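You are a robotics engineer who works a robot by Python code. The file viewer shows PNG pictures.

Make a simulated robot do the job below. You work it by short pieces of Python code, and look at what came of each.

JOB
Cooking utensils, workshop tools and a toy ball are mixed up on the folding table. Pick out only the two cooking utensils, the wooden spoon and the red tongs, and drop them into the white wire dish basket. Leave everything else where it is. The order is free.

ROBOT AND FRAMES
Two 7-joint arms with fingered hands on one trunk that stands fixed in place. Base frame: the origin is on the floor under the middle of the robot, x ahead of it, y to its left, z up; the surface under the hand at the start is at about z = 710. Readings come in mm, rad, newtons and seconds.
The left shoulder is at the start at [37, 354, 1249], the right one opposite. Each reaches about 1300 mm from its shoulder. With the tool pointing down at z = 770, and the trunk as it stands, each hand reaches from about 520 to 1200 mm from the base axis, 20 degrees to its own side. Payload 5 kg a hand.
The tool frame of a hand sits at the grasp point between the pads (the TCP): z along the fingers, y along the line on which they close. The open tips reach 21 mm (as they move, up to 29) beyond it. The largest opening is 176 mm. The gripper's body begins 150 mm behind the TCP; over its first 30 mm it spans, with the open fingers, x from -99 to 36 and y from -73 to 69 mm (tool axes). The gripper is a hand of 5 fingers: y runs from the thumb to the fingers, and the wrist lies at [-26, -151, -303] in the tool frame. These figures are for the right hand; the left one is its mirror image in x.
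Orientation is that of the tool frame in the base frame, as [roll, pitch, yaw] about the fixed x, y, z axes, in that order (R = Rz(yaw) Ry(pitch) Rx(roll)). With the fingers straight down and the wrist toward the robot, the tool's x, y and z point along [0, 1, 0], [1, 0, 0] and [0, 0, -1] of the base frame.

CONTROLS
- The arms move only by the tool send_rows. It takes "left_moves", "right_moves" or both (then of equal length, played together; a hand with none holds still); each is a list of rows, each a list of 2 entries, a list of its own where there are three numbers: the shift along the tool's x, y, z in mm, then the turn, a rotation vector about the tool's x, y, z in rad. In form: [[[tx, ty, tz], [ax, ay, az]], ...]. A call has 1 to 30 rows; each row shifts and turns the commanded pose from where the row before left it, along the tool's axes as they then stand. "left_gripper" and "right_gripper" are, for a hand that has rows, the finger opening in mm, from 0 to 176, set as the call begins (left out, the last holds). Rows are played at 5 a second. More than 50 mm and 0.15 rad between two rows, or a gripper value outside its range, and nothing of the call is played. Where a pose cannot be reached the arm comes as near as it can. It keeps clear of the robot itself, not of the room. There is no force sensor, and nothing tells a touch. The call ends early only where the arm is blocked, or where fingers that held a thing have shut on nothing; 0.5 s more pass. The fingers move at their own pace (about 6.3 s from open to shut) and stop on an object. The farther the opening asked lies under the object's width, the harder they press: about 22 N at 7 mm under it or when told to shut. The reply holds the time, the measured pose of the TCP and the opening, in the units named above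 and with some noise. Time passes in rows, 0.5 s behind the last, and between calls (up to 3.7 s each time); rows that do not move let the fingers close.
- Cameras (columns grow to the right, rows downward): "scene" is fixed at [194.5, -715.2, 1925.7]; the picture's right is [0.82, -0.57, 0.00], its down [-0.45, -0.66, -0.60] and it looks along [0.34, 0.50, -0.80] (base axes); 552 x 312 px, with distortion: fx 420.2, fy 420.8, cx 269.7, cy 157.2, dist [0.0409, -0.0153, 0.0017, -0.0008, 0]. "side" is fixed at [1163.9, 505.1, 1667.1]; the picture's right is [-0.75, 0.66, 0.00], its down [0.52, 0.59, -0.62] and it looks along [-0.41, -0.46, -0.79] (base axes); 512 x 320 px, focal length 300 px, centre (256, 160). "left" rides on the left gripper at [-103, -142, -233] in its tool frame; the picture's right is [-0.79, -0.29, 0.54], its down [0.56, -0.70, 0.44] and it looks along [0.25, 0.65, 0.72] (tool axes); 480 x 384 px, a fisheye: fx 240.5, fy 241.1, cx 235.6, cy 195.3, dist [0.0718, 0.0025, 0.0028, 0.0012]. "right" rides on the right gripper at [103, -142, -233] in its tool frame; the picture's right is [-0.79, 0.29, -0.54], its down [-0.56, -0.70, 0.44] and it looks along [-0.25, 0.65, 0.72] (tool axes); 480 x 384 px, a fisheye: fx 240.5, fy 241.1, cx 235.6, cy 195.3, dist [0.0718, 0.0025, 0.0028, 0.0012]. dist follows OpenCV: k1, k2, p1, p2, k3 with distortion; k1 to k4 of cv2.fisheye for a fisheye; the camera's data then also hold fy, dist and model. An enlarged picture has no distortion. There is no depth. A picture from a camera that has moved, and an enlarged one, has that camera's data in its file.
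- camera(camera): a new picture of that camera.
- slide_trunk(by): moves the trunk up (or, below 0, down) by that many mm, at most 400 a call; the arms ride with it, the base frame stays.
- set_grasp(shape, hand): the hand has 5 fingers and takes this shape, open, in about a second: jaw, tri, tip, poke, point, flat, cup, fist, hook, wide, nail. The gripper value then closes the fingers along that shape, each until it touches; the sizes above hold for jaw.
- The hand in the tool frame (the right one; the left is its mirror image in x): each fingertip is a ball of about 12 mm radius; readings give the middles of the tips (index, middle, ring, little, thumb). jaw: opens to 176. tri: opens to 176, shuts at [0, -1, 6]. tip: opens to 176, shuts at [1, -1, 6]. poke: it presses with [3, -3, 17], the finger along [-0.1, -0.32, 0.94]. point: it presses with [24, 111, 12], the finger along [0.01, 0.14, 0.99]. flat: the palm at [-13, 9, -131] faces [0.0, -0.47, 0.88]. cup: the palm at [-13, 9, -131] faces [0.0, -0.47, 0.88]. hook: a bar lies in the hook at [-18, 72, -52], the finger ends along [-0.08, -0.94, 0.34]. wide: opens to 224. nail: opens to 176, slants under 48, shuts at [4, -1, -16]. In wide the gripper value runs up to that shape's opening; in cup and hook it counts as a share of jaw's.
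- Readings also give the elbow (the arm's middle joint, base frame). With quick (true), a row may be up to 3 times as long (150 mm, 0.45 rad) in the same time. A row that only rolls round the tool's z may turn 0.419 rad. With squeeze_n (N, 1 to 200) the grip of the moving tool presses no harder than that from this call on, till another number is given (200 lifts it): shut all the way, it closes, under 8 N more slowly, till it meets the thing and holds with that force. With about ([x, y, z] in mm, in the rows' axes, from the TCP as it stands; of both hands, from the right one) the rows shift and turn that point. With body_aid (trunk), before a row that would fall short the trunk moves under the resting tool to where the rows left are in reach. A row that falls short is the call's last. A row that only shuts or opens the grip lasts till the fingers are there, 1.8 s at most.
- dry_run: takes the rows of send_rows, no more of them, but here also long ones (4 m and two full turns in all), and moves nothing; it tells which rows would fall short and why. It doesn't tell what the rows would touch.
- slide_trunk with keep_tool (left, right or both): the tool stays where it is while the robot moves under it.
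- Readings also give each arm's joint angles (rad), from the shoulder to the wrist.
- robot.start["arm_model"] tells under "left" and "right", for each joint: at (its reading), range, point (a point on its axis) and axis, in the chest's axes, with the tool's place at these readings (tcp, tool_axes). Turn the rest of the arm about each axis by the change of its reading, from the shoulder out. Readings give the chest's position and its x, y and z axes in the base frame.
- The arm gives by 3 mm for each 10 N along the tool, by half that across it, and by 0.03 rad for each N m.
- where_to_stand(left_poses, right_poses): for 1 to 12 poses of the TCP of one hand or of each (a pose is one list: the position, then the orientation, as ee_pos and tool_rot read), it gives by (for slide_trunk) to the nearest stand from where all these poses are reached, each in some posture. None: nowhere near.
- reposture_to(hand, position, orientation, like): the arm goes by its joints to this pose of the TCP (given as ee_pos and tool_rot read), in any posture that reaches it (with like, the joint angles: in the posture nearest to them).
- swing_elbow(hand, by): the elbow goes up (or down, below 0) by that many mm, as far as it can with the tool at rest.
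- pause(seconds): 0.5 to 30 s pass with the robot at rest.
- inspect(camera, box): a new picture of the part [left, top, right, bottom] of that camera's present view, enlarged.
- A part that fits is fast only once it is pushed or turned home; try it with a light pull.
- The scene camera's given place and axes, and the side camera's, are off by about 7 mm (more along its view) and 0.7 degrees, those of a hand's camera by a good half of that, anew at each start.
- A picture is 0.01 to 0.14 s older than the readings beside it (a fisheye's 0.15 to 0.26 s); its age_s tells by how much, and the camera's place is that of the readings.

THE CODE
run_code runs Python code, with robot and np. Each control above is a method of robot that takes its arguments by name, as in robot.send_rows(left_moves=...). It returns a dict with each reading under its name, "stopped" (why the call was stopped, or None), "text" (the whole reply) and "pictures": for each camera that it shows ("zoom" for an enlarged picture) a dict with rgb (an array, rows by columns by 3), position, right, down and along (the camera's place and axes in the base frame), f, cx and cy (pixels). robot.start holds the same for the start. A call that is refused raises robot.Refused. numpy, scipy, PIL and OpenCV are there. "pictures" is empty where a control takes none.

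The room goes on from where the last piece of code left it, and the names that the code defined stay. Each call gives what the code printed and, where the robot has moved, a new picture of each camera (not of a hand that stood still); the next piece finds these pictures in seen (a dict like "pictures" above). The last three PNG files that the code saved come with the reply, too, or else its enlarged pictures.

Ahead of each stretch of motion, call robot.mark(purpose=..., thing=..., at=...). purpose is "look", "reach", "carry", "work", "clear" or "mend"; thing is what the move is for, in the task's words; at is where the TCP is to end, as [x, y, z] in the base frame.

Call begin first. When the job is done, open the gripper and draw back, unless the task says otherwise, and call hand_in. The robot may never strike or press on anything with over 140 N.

Request:
begin()

```text
The code runs in /workdir/runs/start0.
time_s: 0.0
left_ee_pos: [691.7, 265.8, 1046.4]
left_tool_rot: [-3.139, -0.001, 1.57]
left_grip_width: 175.7
left_shape: jaw
left_fingertips: [[-10.9, 100.3, 6.6], [19.1, 100.6, 6.6], [48.0, 101.0, 0.2], [75.2, 97.9, -31.4], [0.8, -100.8, 3.9]]
left_joint angles: [1.063, 0.586, -0.606, 2.206, 0.761, -2.035, 0.916]
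left_elbow: [411.6, 615.3, 1042.2]
right_ee_pos: [811.0, -343.0, 1111.2]
right_tool_rot: [3.141, 0.003, 1.569]
right_grip_width: 176.0
right_shape: jaw
right_fingertips: [[10.8, 100.9, 6.4], [-19.1, 100.6, 6.8], [-48.2, 101.2, -0.3], [-74.6, 99.0, -31.3], [-0.1, -101.0, 3.2]]
right_joint angles: [1.176, 0.578, -0.513, 1.876, 0.756, -1.939, 0.637]
right_elbow: [431.8, -611.6, 1086.1]
trunk travel left (down, up): [-408.0, 393.0]
chest position: [34.6, -0.9, 1249.2]
chest axes: [[0.9968, -0.0002, -0.0805], [0.0002, 1.0, 0.0], [0.0805, 0.0, 0.9968]]
at 0 s; pictures: scene, right, left, side
```

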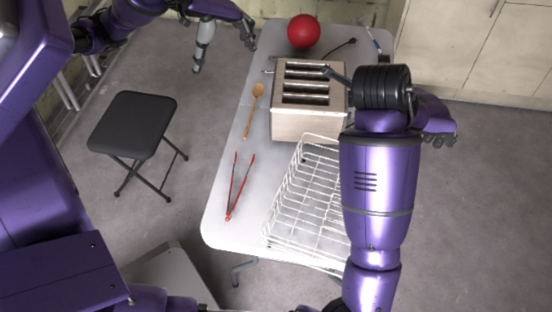

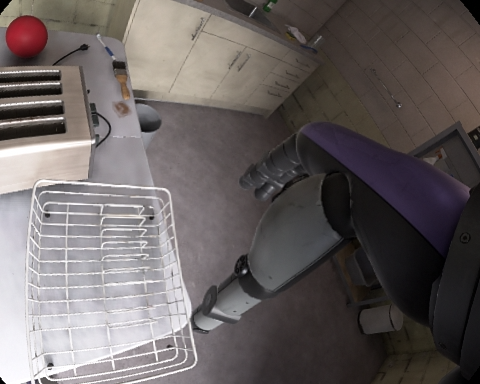

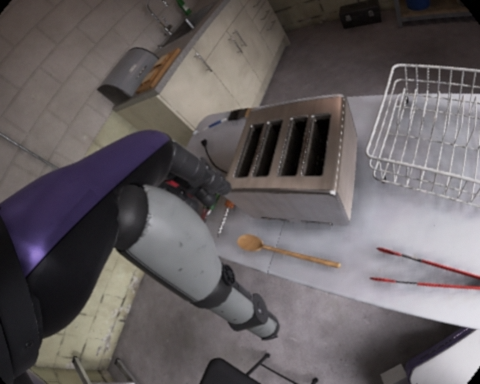

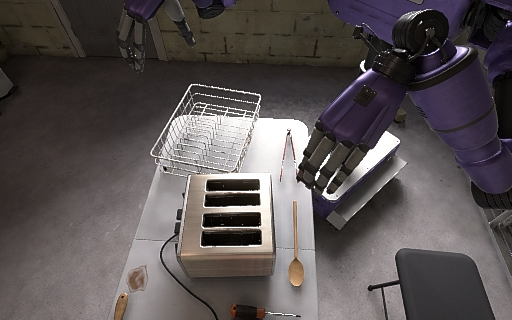

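```python
import numpy as np, cv2
from PIL import Image
print(robot.start.keys())
for k,p in robot.start['pictures'].items():
    print(k,{a:b for a,b in p.items() if a!='rgb'})
print(robot.start['arm_model'])
z1=robot.inspect(camera='scene',box=[190,130,310,240])
z2=robot.inspect(camera='scene',box=[210,60,310,155])
z3=robot.inspect(camera='side',box=[240,110,350,300])
for z in (z1,z2,z3):
    p=z['pictures']['zoom'];print(p['rgb'].shape,{a:b for a,b in p.items() if a!='rgb'})
```

```text
dict_keys(['stopped', 'text', 'time_s', 'left_ee_pos', 'left_tool_rot', 'left_grip_width', 'left_shape', 'left_fingertips', 'left_joint angles', 'left_elbow', 'right_ee_pos', 'right_tool_rot', 'right_grip_width', 'right_shape', 'right_fingertips', 'right_joint angles', 'right_elbow', 'trunk travel left (down, up)', 'chest position', 'chest axes', 'pictures', 'arm_model'])
scene {'position': array([ 194.5, -715.2, 1925.7]), 'right': array([ 0.8222, -0.5692,  0.    ]), 'down': array([-0.4538, -0.6555, -0.6036]), 'along': array([ 0.3436,  0.4963, -0.7973]), 'f': 420.2, 'cx': 269.7, 'cy': 157.2, 'fy': 420.8, 'dist': array([ 0.0409, -0.0153,  0.0017, -0.0008,  0.    ]), 'model': 'radial', 'age_s': 0.088}
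right {'position': array([ 668.9, -240.6, 1342.6]), 'right': array([ 0.2871, -0.7898,  0.542 ]), 'down': array([-0.7024, -0.5583, -0.4414]), 'along': array([ 0.6513, -0.2539, -0.7152]), 'f': 240.5, 'cx': 235.6, 'cy': 195.3, 'fy': 241.1, 'dist': array([0.0718, 0.0025, 0.0028, 0.0012]), 'model': 'fisheye', 'age_s': 0.22}
left {'position': array([ 549. ,  162.6, 1279.2]), 'right': array([-0.287 , -0.7905, -0.5411]), 'down': array([-0.704 ,  0.5571, -0.4405]), 'along': array([ 0.6497,  0.2546, -0.7164]), 'f': 240.5, 'cx': 235.6, 'cy': 195.3, 'fy': 241.1, 'dist': array([0.0718, 0.0025, 0.0028, 0.0012]), 'model': 'fisheye', 'age_s': 0.191}
side {'position': array([1163.9,  505.1, 1667.1]), 'right': array([-0.7508,  0.6606,  0.    ]), 'down': array([ 0.5206,  0.5917, -0.6155]), 'along': array([-0.4066, -0.4621, -0.7881]), 'f': 300.0, 'cx': 256.0, 'cy': 160.0, 'age_s': 0.105}
{'left': {'at': [1.06308, 0.58695, -0.60493, 2.20645, 0.76166, -2.03436, 0.91577], 'range': [[-1.15192, 2.96706], [-0.40143, 2.56563], [-2.56563, 2.56563], [0.03491, 2.51327], [-2.86234, 2.86234], [-2.00713, 2.00713], [-3.00197, 3.00197]], 'point': [[1.9, 268.3, -0.6], [1.9, 354.1, -0.6], [111.7, 437.0, -59.6], [392.5, 613.2, -176.2], [443.7, 514.6, -72.5], [475.4, 292.1, 145.9], [512.5, 292.2, 105.3]], 'axis': [[0.0, -1.0, 0.0], [0.4736, 0.0, 0.8808], [-0.7333, -0.5539, 0.3943], [0.132, -0.6849, -0.7166], [-0.1013, 0.7098, -0.697], [-0.585, -0.6092, -0.5354], [-0.6744, -0.0012, 0.7383]], 'slides': [False, False, False, False, False, False, False], 'tcp': [654.0, 266.3, -141.3], 'tool_axes': [[-0.0009, 1.0, 0.0008], [0.9955, 0.0008, 0.0943], [0.0943, 0.0009, -0.9955]]}, 'right': {'at': [1.17653, 0.57701, -0.51278, 1.87588, 0.75643, -1.93871, 0.63739], 'range': [[-1.15192, 2.96706], [-0.40143, 2.56563], [-2.56563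, 2.56563], [0.03491, 2.51327], [-2.86234, 2.86234], [-2.00713, 2.00713], [-3.00197, 3.00197]], 'point': [[1.9, -268.4, -0.6], [1.9, -354.2, -0.6], [118.5, -435.9, -47.1], [411.5, -611.4, -129.6], [491.0, -544.0, -19.0], [588.6, -369.7, 222.5], [625.7, -369.8, 181.9]], 'axis': [[0.0, -1.0, 0.0], [-0.3707, 0.0, -0.9288], [0.7784, -0.5455, -0.3107], [-0.2596, -0.7303, 0.6319], [0.3114, 0.5561, 0.7706], [0.4386, -0.8035, 0.4025], [0.6746, -0.0015, -0.7382]], 'slides': [False, False, False, False, False, False, False], 'tcp': [767.3, -344.0, -64.6], 'tool_axes': [[0.0008, 1.0, -0.0014], [0.9955, -0.0007, 0.0945], [0.0945, -0.0014, -0.9955]]}}
(315, 552, 3) {'position': array([ 194.5, -715.2, 1925.7]), 'right': array([ 0.8222, -0.5692,  0.    ]), 'down': array([-0.4538, -0.6555, -0.6036]), 'along': array([ 0.3436,  0.4963, -0.7973]), 'f': 1205.4, 'cx': 332.1, 'cy': 77.9, 'age_s': 0.088}
(315, 552, 3) {'position': array([ 194.5, -715.2, 1925.7]), 'right': array([ 0.8222, -0.5692,  0.    ]), 'down': array([-0.4538, -0.6555, -0.6036]), 'along': array([ 0.3436,  0.4963, -0.7973]), 'f': 1394.3, 'cx': 307.9, 'cy': 321.7, 'age_s': 0.088}
(320, 512, 3) {'position': array([1163.9,  505.1, 1667.1]), 'right': array([-0.7508,  0.6606,  0.    ]), 'down': array([ 0.5206,  0.5917, -0.6155]), 'along': array([-0.4066, -0.4621, -0.7881]), 'f': 505.3, 'cx': 190.3, 'cy': 84.2, 'age_s': 0.105}
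at 0 s; pictures: 002_zoom.png, 003_zoom.png, 004_zoom.png
```

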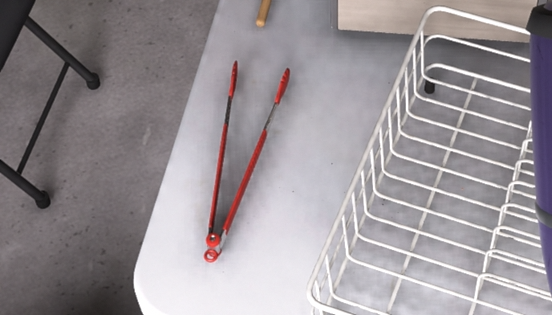

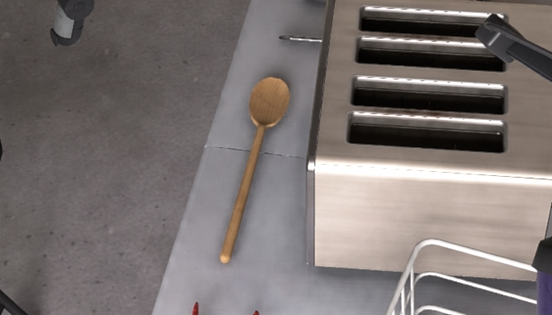

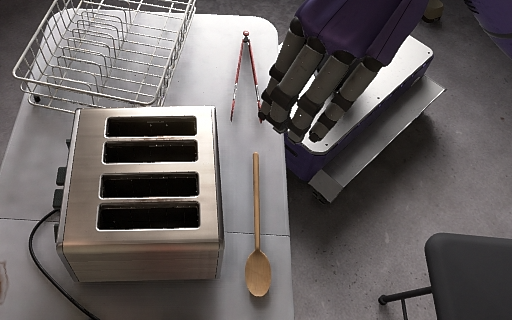

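```python
from scipy.spatial.transform import Rotation as Rot
np.set_printoptions(precision=3,suppress=True,linewidth=150)
def ray(p,uv):
    uv=np.array(uv,float).reshape(1,1,2)
    K=np.array([[p['f'],0,p['cx']],[0,p.get('fy',p['f']),p['cy']],[0,0,1]])
    m=p.get('model')
    if m=='fisheye': n=cv2.fisheye.undistortPoints(uv,K,np.array(p['dist'])).ravel()
    elif m=='radial': n=cv2.undistortPoints(uv,K,np.array(p['dist'])).ravel()
    else: n=np.array([(uv[0,0,0]-p['cx'])/p['f'],(uv[0,0,1]-p['cy'])/p['f']])
    d=n[0]*p['right']+n[1]*p['down']+p['along']
    return np.array(p['position']),d/np.linalg.norm(d)
def onz(p,uv,z):
    o,d=ray(p,uv); return o+d*(z-o[2])/d[2]
def tri(*obs):
    A=np.zeros((3,3));b=np.zeros(3);rs=[ray(p,uv) for p,uv in obs]
    for o,d in rs:
        M=np.eye(3)-np.outer(d,d);A+=M;b+=M@o
    x=np.linalg.solve(A,b)
    return x,[round(float(np.linalg.norm(np.cross(x-o,d))),1) for o,d in rs]
def proj(p,X):
    X=np.array(X,float).reshape(-1,3)-p['position']
    c=np.stack([X@p['right'],X@p['down'],X@p['along']],1)
    K=np.array([[p['f'],0,p['cx']],[0,p.get('fy',p['f']),p['cy']],[0,0,1]])
    m=p.get('model')
    if m=='fisheye': return cv2.fisheye.projectPoints(c.reshape(-1,1,3),np.zeros(3),np.zeros(3),K,np.array(p['dist']))[0].reshape(-1,2)
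    return cv2.projectPoints(c,np.zeros(3),np.zeros(3),K,np.array(p['dist']) if m else None)[0].reshape(-1,2)
def zoom(cam,box,name=None,s=2):
    p=robot.inspect(camera=cam,box=box)['pictures']['zoom']
    if name:
        im=Image.fromarray(p['rgb']); im.resize((im.width*s,im.height*s),Image.BICUBIC).save(name+'.png')
    return p
Z1,Z2,Z3=[z['pictures']['zoom'] for z in (z1,z2,z3)]
S=robot.start['pictures']
Z4=zoom('side',[260,120,320,190])
Z5=zoom('left',[220,205,360,300])
Z6=zoom('left',[350,215,480,320])
```

```text
at 0 s; pictures: 005_zoom.png, 006_zoom.png, 007_zoom.png
```

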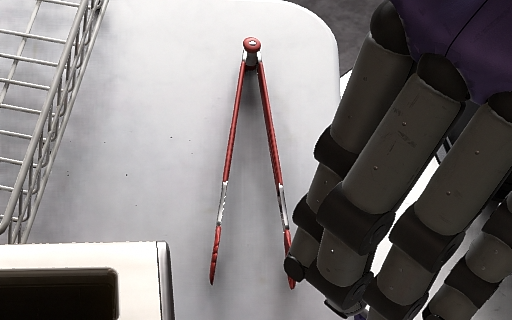

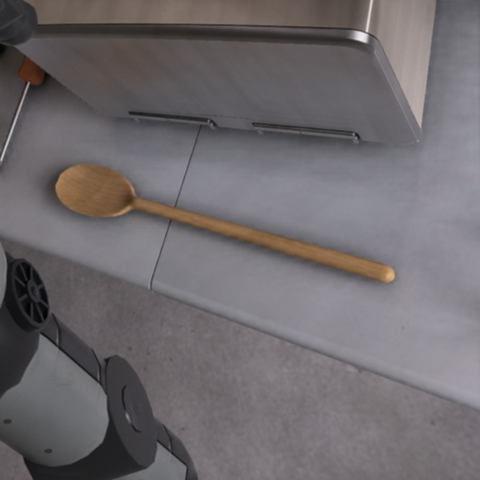

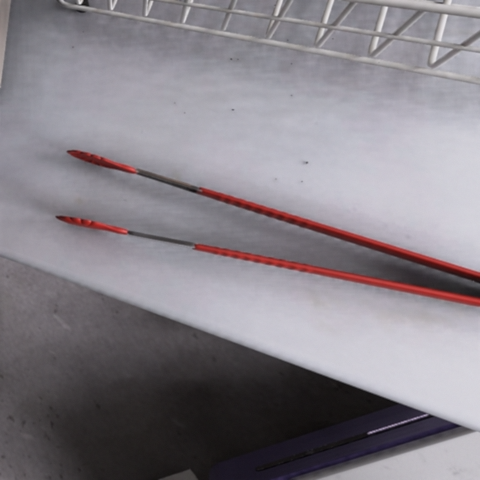

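```python
print('spoon end',tri((Z2,(224.5,262)),(Z3,(255.5,153)),(Z5,(394,275))))
print('spoon tip',tri((Z2,(273,77)),(Z3,(258,297)),(Z5,(55,185))))
print('spoon neck',tri((Z2,(262,127)),(Z3,(257.5,250)),(Z5,(134,202))))
print('seam edge',tri((Z2,(205,147)),(Z3,(290,235)),(Z5,(150,288))))
print('tong far tip',tri((Z1,(288,68)),(Z4,(211.5,285)),(Z6,(66,151))))
print('tong near tip',tri((Z1,(235.5,60)),(Z4,(292,289)),(Z6,(55,217))))
print('tong far sleeve',tri((Z1,(266,132)),(Z4,(225.5,181)),(Z6,(200,190))))
print('tong near sleeve',tri((Z1,(226,124)),(Z4,(279,185)),(Z6,(194,245))))
print('tong hinge',tri((Z1,(213.5,239)),(Z4,(251.5,44))))
for p,uv in ((Z2,(224.5,262)),(Z3,(255.5,153)),(Z5,(394,275))): print(onz(p,uv,717))
Z7=zoom('side',[140,70,280,190])
Z8=zoom('right',[0,165,220,384])
Z9=zoom('scene',[250,120,370,290])
```

```text
spoon end (array([694.05, 181.77, 704.09]), [10.3, 7.6, 12.7])
spoon tip (array([903.777, 396.549, 714.035]), [11.4, 4.9, 14.7])
spoon neck (array([844.831, 333.722, 711.161]), [12.0, 5.2, 13.3])
seam edge (array([773.554, 353.138, 702.695]), [12.8, 5.8, 13.6])
tong far tip (array([682.097,  93.55 , 714.403]), [8.3, 7.7, 11.8])
tong near tip (array([633.938, 141.309, 715.153]), [7.8, 7.1, 11.4])
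tong far sleeve (array([602.484,  25.72 , 717.962]), [9.7, 10.8, 13.5])
tong near sleeve (array([569.262,  61.059, 719.437]), [8.2, 9.4, 12.6])
tong hinge (array([466.895, -78.36 , 728.505]), [4.4, 4.4])
[686.234 159.71  717.   ]
[692.509 182.23  717.   ]
[697.342 192.141 717.   ]
at 0 s; pictures: 008_zoom.png, 009_zoom.png, 010_zoom.png
```

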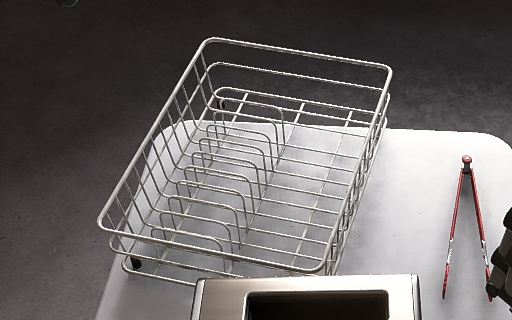

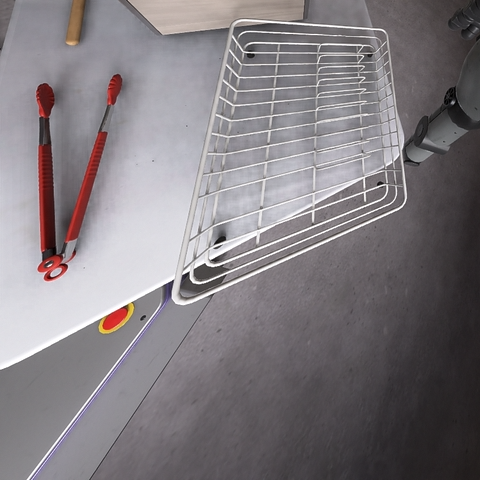

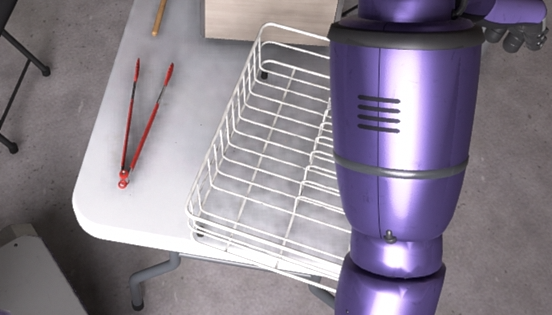

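```python
for n,p in (('Z5',Z5),('Z6',Z6),('Z8',Z8)): print(n,{a:b for a,b in p.items() if a!='rgb'})
def save(p,name,s=2,crop=None):
    im=Image.fromarray(p['rgb'])
    if crop: im=im.crop(crop)
    im.resize((int(im.width*s),int(im.height*s)),Image.BICUBIC).save(name+'.png')
save(Z8,'a',2)
Z10=zoom('left',[340,50,480,220],'b')
Z11=zoom('right',[0,10,160,200],'c')
```

```text
Z5 {'position': array([ 549. ,  162.6, 1279.2]), 'right': array([-0.287, -0.79 , -0.541]), 'down': array([-0.704,  0.557, -0.441]), 'along': array([ 0.65 ,  0.255, -0.716]), 'f': 731.7, 'cx': 49.8, 'cy': 44.4, 'age_s': 0.191}
Z6 {'position': array([ 549. ,  162.6, 1279.2]), 'right': array([-0.287, -0.79 , -0.541]), 'down': array([-0.704,  0.557, -0.441]), 'along': array([ 0.65 ,  0.255, -0.716]), 'f': 460.9, 'cx': -233.8, 'cy': 38.1, 'age_s': 0.191}
Z8 {'position': array([ 668.9, -240.6, 1342.6]), 'right': array([ 0.287, -0.79 ,  0.542]), 'down': array([-0.702, -0.558, -0.441]), 'along': array([ 0.651, -0.254, -0.715]), 'f': 207.5, 'cx': 444.6, 'cy': 34.9, 'age_s': 0.22}
at 0 s; pictures: a.png, b.png, c.png
```

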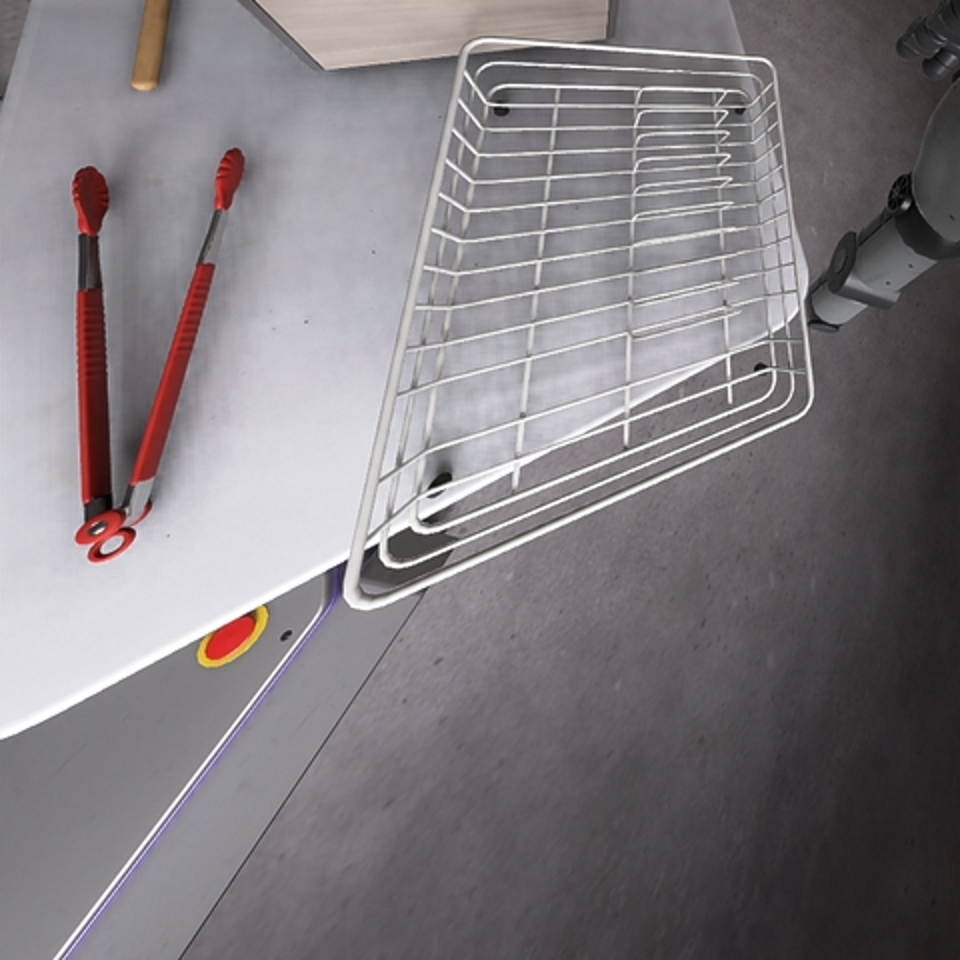

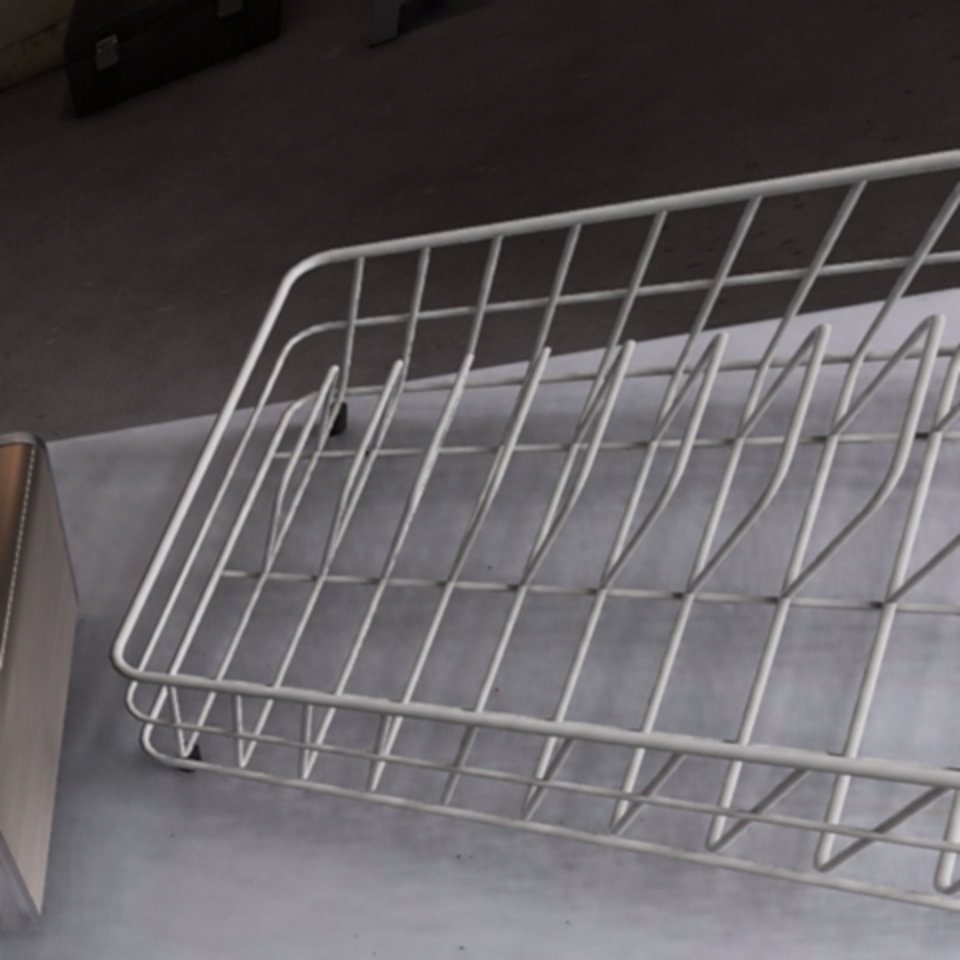

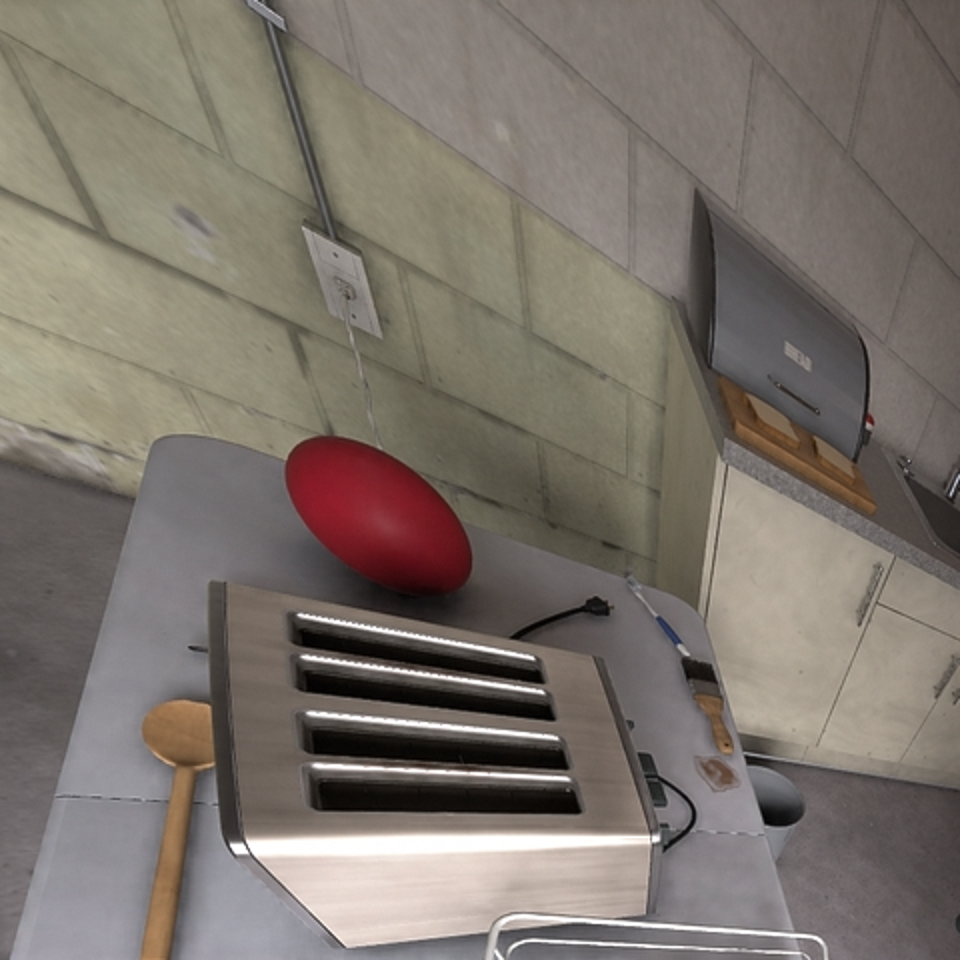

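```python
from scipy.optimize import least_squares
h=lambda u,v:(u/2-.25,v/2-.25)
for p,c in ((Z1,'scene'),(Z2,'scene'),(Z9,'scene'),(Z3,'side'),(Z4,'side'),(Z7,'side'),(Z5,'left'),(Z6,'left'),(Z10,'left'),(Z8,'right'),(Z11,'right')): p['cam']=c
for k in S: S[k]['cam']=k
OBS={
'spoon_end':[(Z2,(224.5,262)),(Z3,(255.5,153)),(Z5,(394,275)),(Z8,h(144,87))],
'spoon_tip':[(Z2,(273,77)),(Z3,(258,297)),(Z5,(55,185))],
'spoon_neck':[(Z2,(262,127)),(Z3,(257.5,250)),(Z5,(134,202)),(Z11,h(186,769))],
'seam':[(Z2,(205,147)),(Z3,(290,235)),(Z5,(150,288)),(Z11,h(56,797))],
'tfar':[(Z1,(288,68)),(Z4,(211.5,285)),(Z6,(66,151)),(Z8,h(236,149))],
'tnear':[(Z1,(235.5,60)),(Z4,(292,289)),(Z6,(55,217)),(Z8,h(88,167))],
'sfar':[(Z1,(266,132)),(Z4,(225.5,181)),(Z6,(200,190)),(Z8,h(205,263))],
'snear':[(Z1,(226,124)),(Z4,(279,185)),(Z6,(194,245)),(Z8,h(90,290))],
'hinge':[(Z1,(213.5,239)),(Z4,(251.5,44)),(Z8,h(96,529))],
'foot1':[(Z10,h(190,762)),(Z8,h(501,109)),(Z1,(429,88))],
'foot2':[(Z10,h(337,424)),(Z8,h(740,109)),(Z7,(136,264))],
'toast_bl':[(Z5,(421,142)),(Z8,h(326,70)),(Z2,(315,266))],
}
ZP={'seam':(709,3)}
cams=['scene','side','left','right']
CORR={c:np.zeros(6) for c in cams}
def fix(p,corr=None):
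    c=(corr or CORR)[p['cam']]
    A=np.stack([p['right'],p['down'],p['along']],1)
    A2=A@Rot.from_rotvec(c[3:]).as_matrix()
    q=dict(p);q['position']=p['position']+A@c[:3];q['right'],q['down'],q['along']=A2.T
    return q
def bundle():
    names=list(OBS)
    x0=np.concatenate([np.zeros(24)]+[tri(*OBS[n])[0] for n in names])
    def res(x):
        corr={c:x[6*i:6*i+6] for i,c in enumerate(cams)};r=[]
        for c in cams:
            s=1 if c in('scene','side') else .55
            r+=list(corr[c][:3]/(np.array([4,4,7])*s))+list(corr[c][3:]/(np.radians(.45)*s))
        for j,n in enumerate(names):
            X=x[24+3*j:27+3*j]
            for p,uv in OBS[n]:
                o,d=ray(fix(p,corr),uv); r+=list(np.cross(X-o,d)/1.3)
            if n in ZP: r.append((X[2]-ZP[n][0])/ZP[n][1])
        return np.array(r)
    s=least_squares(res,x0,x_scale=np.concatenate([np.tile([1,1,1,.001,.001,.001],4),np.ones(3*len(names))]))
    for i,c in enumerate(cams): CORR[c]=s.x[6*i:6*i+6]; print(c,CORR[c][:3],np.degrees(CORR[c][3:]))
    P={}
    for n in names:
        P[n],e=tri(*[(fix(p),uv) for p,uv in OBS[n]]);print(n,P[n],e)
    return P
P=bundle()
def top(p,z,xr=(400,1150),yr=(-500,500),s=1.0):
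    xs=np.arange(xr[1],xr[0],-1/s);ys=np.arange(yr[1],yr[0],-1/s)
    X,Y=np.meshgrid(xs,ys,indexing='ij')
    uv=proj(fix(p),np.stack([X,Y,np.full_like(X,z)],-1)).reshape(*X.shape,2).astype(np.float32)
    im=cv2.remap(p['rgb'],uv[...,0],uv[...,1],cv2.INTER_CUBIC)
    for x in range(int(np.ceil(xr[0]/100))*100,xr[1],100):
        r=int((xr[1]-x)*s);cv2.line(im,(0,r),(im.shape[1],r),(0,200,0),1);cv2.putText(im,str(x),(2,r-2),0,.4,(255,255,0))
    for y in range(int(np.ceil(yr[0]/100))*100,yr[1],100):
        c=int((yr[1]-y)*s);cv2.line(im,(c,0),(c,im.shape[0]),(0,200,0),1);cv2.putText(im,str(y),(c+2,12),0,.4,(255,255,0))
    return im
Z12=zoom('side',[110,70,340,320]);Z12['cam']='side'
Image.fromarray(top(Z12,712)).save('a.png')
Image.fromarray(top(Z8,712)).save('b.png')
save(Z12,'c')
```

```text
scene [-0.467 -3.506 10.753] [ 0.594 -0.125  0.023]
side [ 0.745  1.943 -6.607] [-0.449 -0.155 -0.034]
left [ 0.677 -1.698 -1.1  ] [ 0.317  0.225 -0.108]
right [ 0.167  1.389 -4.575] [ 0.039 -0.468  0.034]
spoon_end [700.44  188.127 711.617] [1.3, 0.7, 1.2, 1.5]
spoon_tip [910.561 403.066 718.65 ] [0.6, 2.7, 2.4]
spoon_neck [851.185 339.817 715.466] [0.5, 0.7, 0.7, 1.1]
seam [780.599 359.19  706.467] [0.4, 2.1, 1.0, 1.7]
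tfar [687.618  99.58  721.406] [1.5, 1.0, 1.5, 1.5]
tnear [639.859 147.153 722.125] [2.1, 1.8, 1.0, 1.2]
sfar [609.501  32.981 726.487] [2.0, 2.2, 1.0, 1.5]
snear [576.03   67.303 726.928] [0.9, 0.6, 1.1, 1.1]
hinge [478.396 -63.147 733.307] [0.7, 1.0, 1.6]
foot1 [820.527 -18.851 711.084] [0.4, 1.0, 0.9]
foot2 [ 981.894 -249.235  712.077] [0.6, 0.8, 0.3]
toast_bl [773.904 118.218 718.946] [3.3, 0.8, 2.6]
at 0 s; pictures: a.png, b.png, c.png
```

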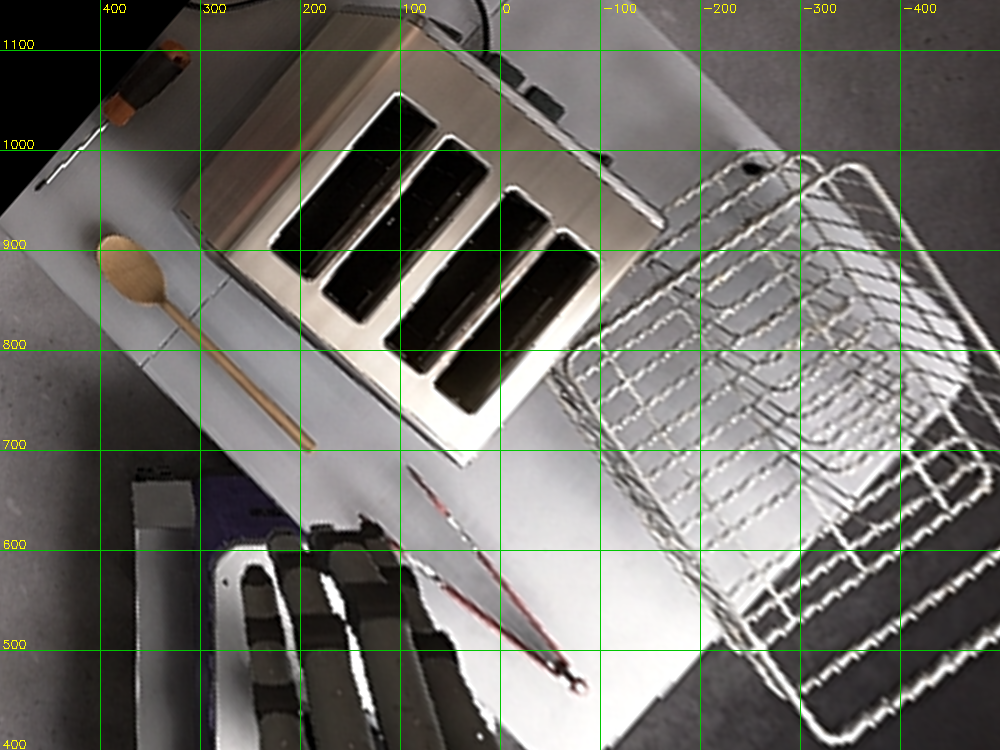

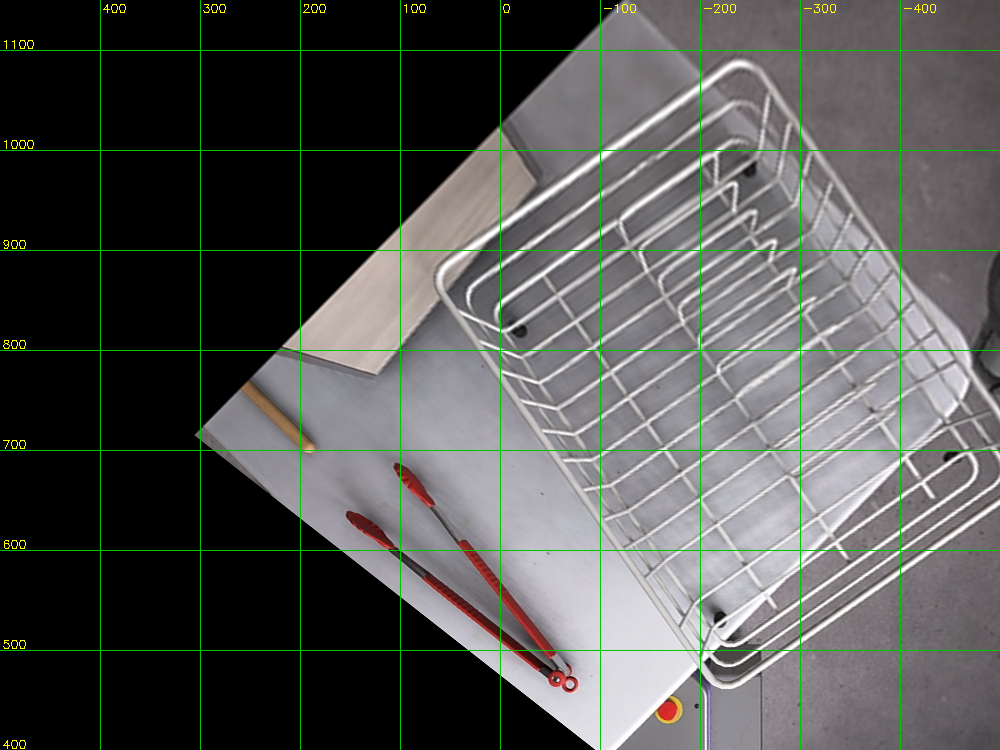

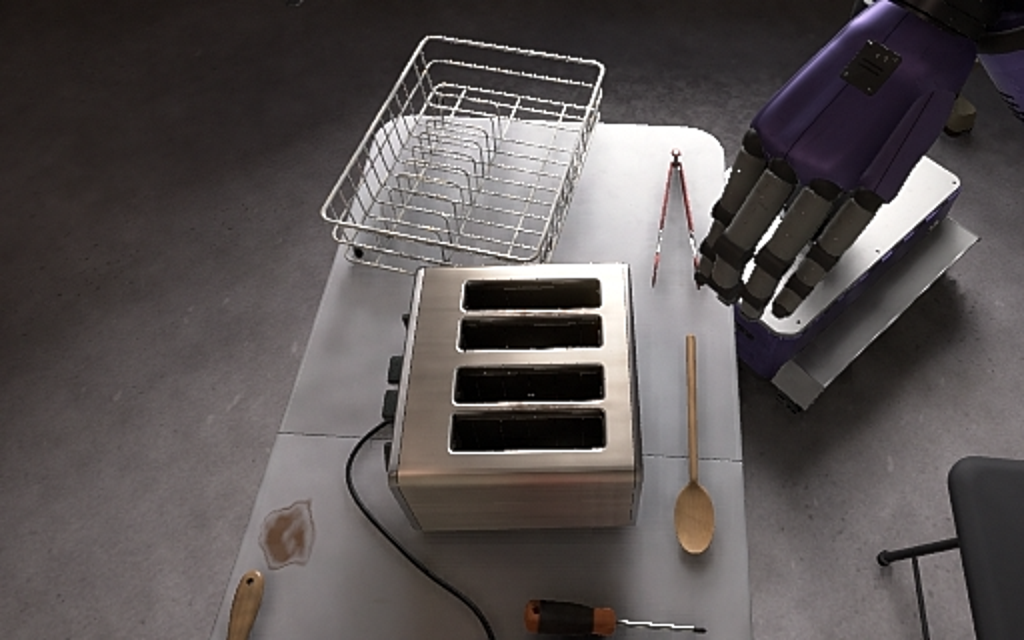

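```python
F=fix
def T(*obs): 
    x,e=tri(*[(fix(p),uv) for p,uv in obs]); return x,e
print('rim near-left',T((Z8,h(470,44)),(Z10,h(121,668)),(Z1,(431,10))))
print('rim far-left',T((Z8,h(772,62)),(Z10,h(298,268)),(Z7,(100,225))))
print('rim near-right',T((Z8,h(354,603)),(Z7,(390,68)),(Z9,(189,214))))
print('rim far-right',T((Z8,h(810,410)),(Z7,(208,39))))
print('runner mid left end',T((Z10,h(221,573)),(Z8,h(641,88))))
print('runner mid right end',T((Z8,h(626,446)),(Z7,(303,103))))
print('runner near right end',T((Z8,h(515,491)),(Z7,(352,110))))
print('toaster top near right',T((Z11,h(238,850)),(Z5,(370,36)),(Z2,(311,164)),(Z3,(214,108))))
print('toaster top near left',T((Z11,h(213,583)),(Z3,(222,241))))
print('toaster bottom near left',onz(F(Z3),(219,278),716),onz(F(Z5),(107,115),716))
def Rof(yawdeg,tilt=0):
    a=np.radians(yawdeg);y=np.array([np.cos(a),np.sin(a),0]);z=np.array([0,0,-1.]);x=np.cross(y,z)
    return np.stack([x,y,z],1)@Rot.from_rotvec([np.radians(tilt),0,0]).as_matrix()
last=robot.start
def pose(r=None):
    r=r or last
    return np.array(r['left_ee_pos'],float),Rot.from_euler('xyz',r['left_tool_rot']).as_matrix()
from scipy.interpolate import PchipInterpolator
def plan(wps,start=None,step=38,astep=.11,ramp=2.5):
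    p0,R0=start or pose()
    ps=np.array([p0]+[w[0] for w in wps],float)
    rv=np.array([np.zeros(3)]+[Rot.from_matrix(R0.T@w[1]).as_rotvec() for w in wps])
    d=np.maximum(np.linalg.norm(np.diff(ps,axis=0),axis=1)/step,np.linalg.norm(np.diff(rv,axis=0),axis=1)/astep)
    t=np.r_[0,np.cumsum(d)]
    f=PchipInterpolator(t,np.c_[ps,rv]);tt=np.linspace(0,t[-1],600);q=f(tt)
    s=np.r_[0,np.cumsum(np.maximum(np.linalg.norm(np.diff(q[:,:3],axis=0),axis=1)/step,np.linalg.norm(np.diff(q[:,3:],axis=0),axis=1)/astep))]
    n=1
    while True:
        i=np.arange(n);v=np.minimum(1,np.minimum(i+.8,n-i-.2)/ramp)
        if v.sum()>=s[-1]:break
        n+=1
    qs=f(np.interp(np.cumsum(v)/v.sum()*s[-1],s,tt))
    rows=[];p,R=p0,R0
    for k in qs:
        R2=R0@Rot.from_rotvec(k[3:]).as_matrix()
        rows.append([(R.T@(k[:3]-p)).tolist(),Rot.from_matrix(R.T@R2).as_rotvec().tolist()]);p,R=k[:3],R2
    return rows
def show(r):
    for k in('stopped','time_s','left_ee_pos','left_tool_rot','left_grip_width','left_fingertips','left_joint angles','left_elbow','chest position'):print(k,r.get(k))
def go(rows,**kw):
    global last
    last=robot.send_rows(left_moves=rows,**kw);show(last);return last
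Rt=Rof(-45);Rb=Rof(-55.5)
rows=plan([([565,25,810],Rt),([565,25,730],Rt),([575,15,880],Rt),([713,-172,890],Rb),([713,-172,760],Rb),([713,-172,900],Rb),([690,150,900],Rt),([825,313,800],Rt),([825,313,720],Rt)],step=75,astep=.3)
print(len(rows));print(robot.dry_run(left_moves=rows)['text'])
```

```text
rim near-left (array([832.494,   5.544, 829.669]), [1.0, 1.1, 0.9])
rim far-left (array([1009.992, -243.959,  830.303]), [3.4, 3.3, 2.6])
rim near-right (array([ 500.369, -228.192,  825.545]), [3.4, 1.8, 4.4])
rim far-right (array([ 673.645, -484.444,  822.347]), [0.6, 0.6])
runner mid left end (array([ 925.725, -120.617,  720.15 ]), [1.6, 1.6])
runner mid right end (array([ 592.215, -345.819,  726.551]), [0.0, 0.0])
runner near right end (array([ 542.219, -276.261,  728.035]), [1.0, 1.0])
toaster top near right (array([772.149, 120.614, 881.524]), [1.8, 4.4, 1.2, 4.2])
toaster top near left (array([939.112, 323.733, 886.779]), [0.1, 0.1])
toaster bottom near left [941.448 329.945 716.   ] [945.434 330.064 716.   ]
26
every row is in reach
left fingertips at the last pose, as now bent (base frame): [[886.0, 236.0, 715.0], [908.0, 257.0, 714.0], [929.0, 277.0, 721.0], [946.0, 298.0, 753.0], [752.0, 385.0, 717.0]]
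at 0 s; pictures: scene, side
```

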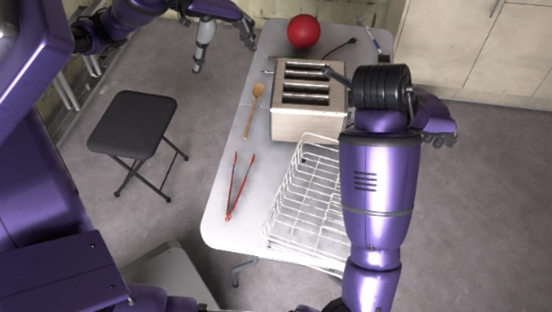

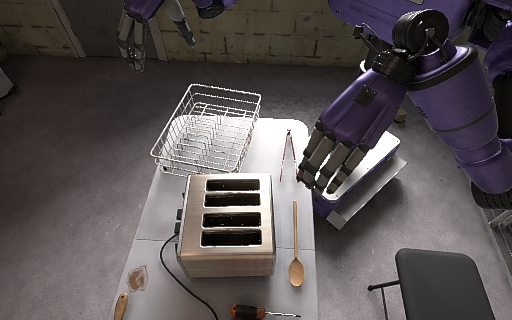

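```python
robot.mark(purpose='reach',thing='red tongs',at=[556,15,730])
rows=plan([([585,68,935],Rof(-38)),([556,15,800],Rt)])
print(len(rows))
r=go(rows,left_gripper=85)
print(r['text'])
```

```text
13
stopped None
time_s 3.6
left_ee_pos [554.7, 15.0, 797.1]
left_tool_rot [3.14, -0.004, 0.789]
left_grip_width 85.9
left_fingertips [[-10.0, 55.0, 7.9], [19.6, 55.1, 7.3], [48.6, 56.7, 0.7], [74.4, 58.7, -20.5], [0.1, -56.2, 5.1]]
left_joint angles [0.895, 0.517, -1.147, 2.238, 0.634, -1.428, 0.646]
left_elbow [378.3, 570.5, 953.3]
chest position [34.5, -1.0, 1248.7]
time_s: 3.6
left_ee_pos: [554.7, 15.0, 797.1]
left_tool_rot: [3.14, -0.004, 0.789]
left_grip_width: 85.9
left_shape: jaw
left_fingertips: [[-10.0, 55.0, 7.9], [19.6, 55.1, 7.3], [48.6, 56.7, 0.7], [74.4, 58.7, -20.5], [0.1, -56.2, 5.1]]
left_joint angles: [0.895, 0.517, -1.147, 2.238, 0.634, -1.428, 0.646]
left_elbow: [378.3, 570.5, 953.3]
right_ee_pos: [810.4, -344.8, 1111.3]
right_tool_rot: [-3.14, 0.003, 1.569]
right_grip_width: 176.0
right_shape: jaw
right_fingertips: [[10.8, 100.9, 6.4], [-19.1, 100.6, 6.8], [-48.2, 101.2, -0.3], [-74.6, 99.0, -31.3], [-0.1, -101.0, 3.2]]
right_joint angles: [1.178, 0.578, -0.513, 1.874, 0.757, -1.939, 0.637]
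right_elbow: [431.8, -611.6, 1086.1]
left joints allow a turn about the tool's z of: [3.84, -0.873]
trunk travel left (down, up): [-408.0, 393.0]
chest position: [34.5, -1.0, 1248.7]
chest axes: [[0.9967, -0.0002, -0.0807], [0.0002, 1.0, 0.0], [0.0807, -0.0001, 0.9967]]
at 4 s; pictures: scene, left, side
```

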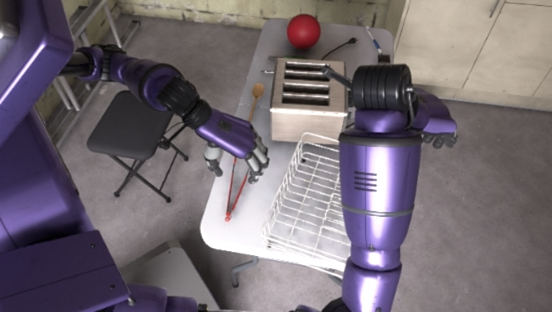

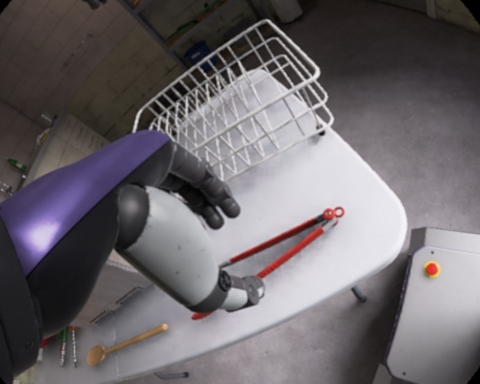

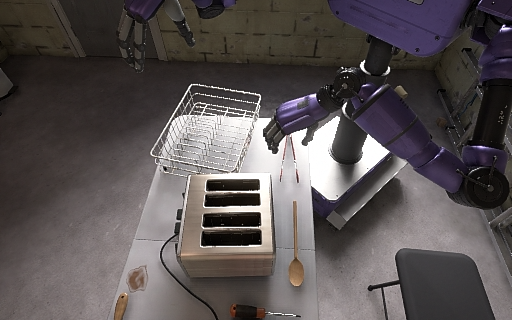

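```python
def zoom(cam,box,name=None,s=2):
    p=robot.inspect(camera=cam,box=box)['pictures']['zoom'];p['cam']=cam
    if name: save(p,name,s)
    return p
A1=zoom('left',[185,170,355,330],'a')
A2=zoom('left',[80,290,220,375],'b')
A3=zoom('side',[245,105,335,190],'c')
def tips(r=None):
    p,R=pose(r);return p+np.array((r or last)['left_fingertips'])@R.T
print(tips());print(proj(F(A1),tips())*2);print(proj(F(A3),tips())*2)
for n in P: print(n,proj(F(A1),P[n])*2,proj(F(A2),P[n])*2)
```

```text
[[586.716 -30.834 789.248]
 [607.639  -9.9   789.966]
 [629.181   9.541 796.685]
 [648.694  26.405 817.991]
 [514.909  54.676 791.911]]
[[266.604 240.719]
 [182.197 296.341]
 [ 88.309 337.342]
 [-32.334 353.819]
 [369.485 646.019]]
[[412.615 244.917]
 [411.337 286.915]
 [407.706 321.581]
 [404.799 333.723]
 [627.884 265.801]]
spoon_end [[-104.179  883.955]] [[658.089 369.017]]
spoon_tip [[-667.288 1204.39 ]] [[ 87.625 693.637]]
spoon_neck [[-518.835 1115.926]] [[238.017 604.017]]
seam [[-454.004 1307.102]] [[303.695 797.691]]
tfar [[ 12.067 625.293]] [[775.853 106.975]]
tnear [[ 41.711 838.478]] [[805.884 322.945]]
sfar [[246.835 497.035]] [[1013.688  -22.958]]
snear [[289.773 647.402]] [[1057.187  129.374]]
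hinge [[746.179 274.412]] [[1519.554 -248.488]]
foot1 [[-43.871 258.857]] [[ 719.185 -264.247]]
foot2 [[ -35.767 -140.147]] [[ 727.394 -668.462]]
toast_bl [[-143.107  595.379]] [[618.652  76.671]]
at 4 s; pictures: a.png, b.png, c.png
```

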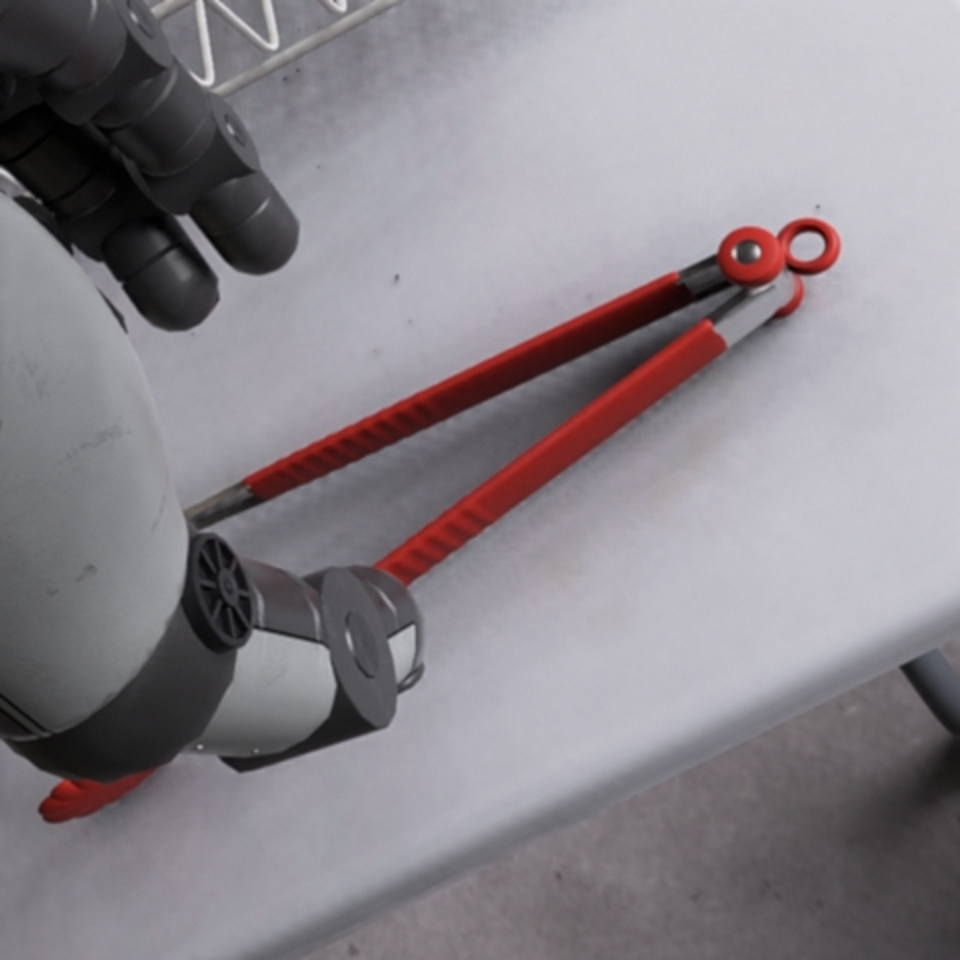

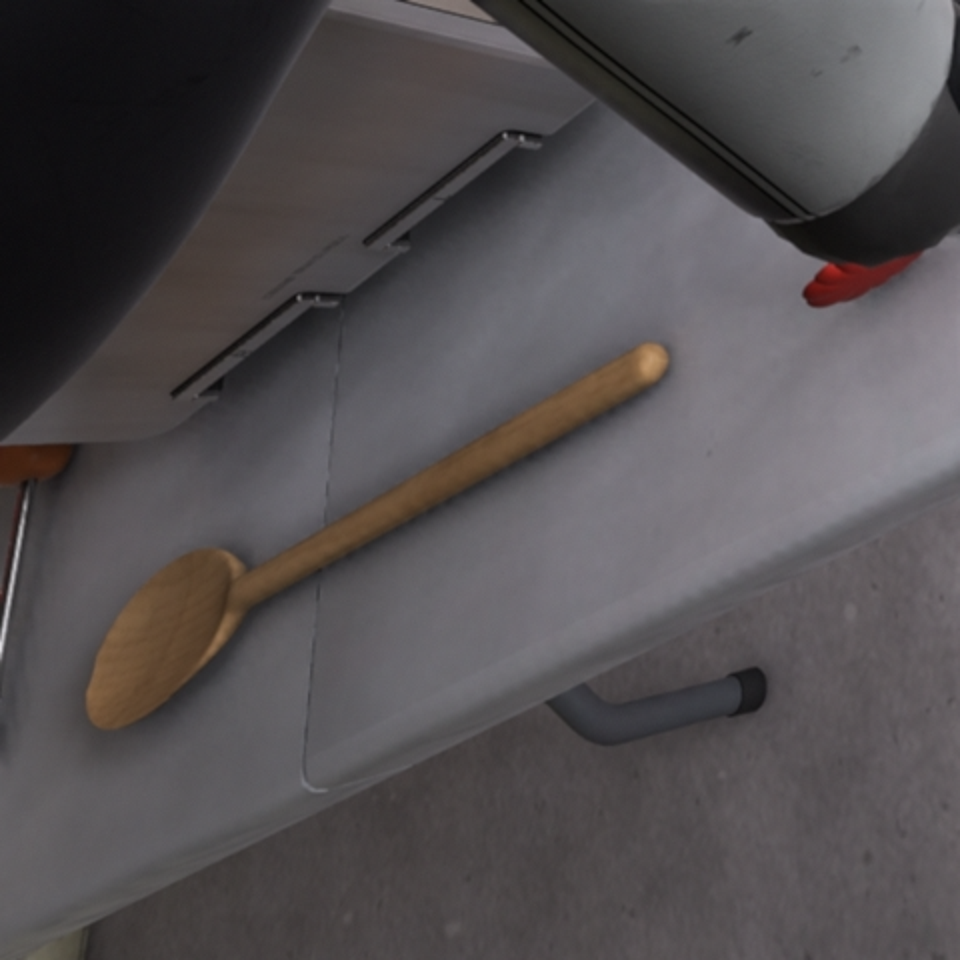

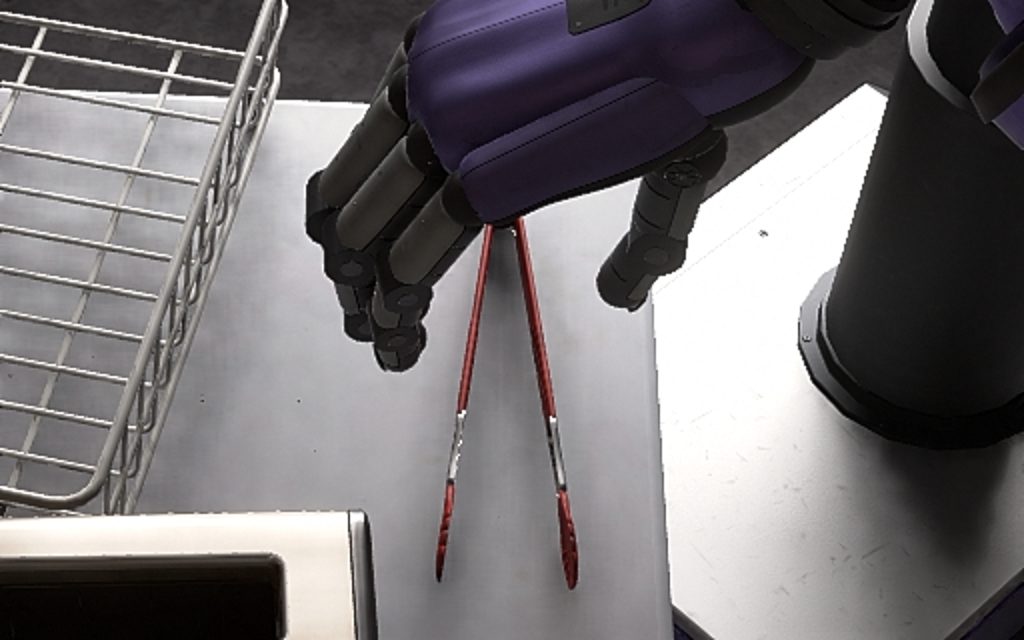

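```python
for p,uv in ((A1,h(396,278)),(A1,h(318,166)),(A1,h(286,77)),(A1,h(410,321)),(Z6,(305,162)),(Z6,(233,110)),(Z6,(230,59)),(Z8,h(306,321)),(Z8,h(374,252)),(Z8,h(371,212)),(A3,h(271,400)),(A3,h(203,400)),(A3,h(326,428)),(Z4,(156,174)),(Z4,(192,154)),(Z4,(170,141)),(Z1,(293,191)),(Z1,(331,191)),(Z10,h(461,947)),(Z10,h(568,922)),(Z10,h(460,856))): print(p['cam'],uv,onz(F(p),uv,708))
```

```text
left (197.75, 138.75) [597.595 -51.212 708.   ]
left (158.75, 82.75) [647.169 -87.698 708.   ]
left (142.75, 38.25) [ 679.39  -123.744  708.   ]
left (204.75, 160.25) [586.74  -37.837 708.   ]
left (305, 162) [598.965 -45.709 708.   ]
left (233, 110) [657.394 -40.316 708.   ]
left (230, 59) [697.465 -73.942 708.   ]
right (152.75, 160.25) [597.073 -46.208 708.   ]
right (186.75, 125.75) [656.574 -41.317 708.   ]
right (185.25, 105.75) [683.495 -11.682 708.   ]
side (135.25, 199.75) [668.093 -50.383 708.   ]
side (101.25, 199.75) [695.703 -74.639 708.   ]
side (162.75, 213.75) [658.55  -16.714 708.   ]
side (156, 174) [636.958 -22.992 708.   ]
side (192, 154) [597.161 -18.398 708.   ]
side (170, 141) [601.727 -42.525 708.   ]
scene (293, 191) [595.673 -48.019 708.   ]
scene (331, 191) [632.675 -73.648 708.   ]
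left (230.25, 473.25) [658.539 -40.678 708.   ]
left (283.75, 460.75) [647.537 -81.573 708.   ]
left (229.75, 427.75) [697.158 -75.238 708.   ]
at 4 s; pictures: none, as the robot has not moved
```

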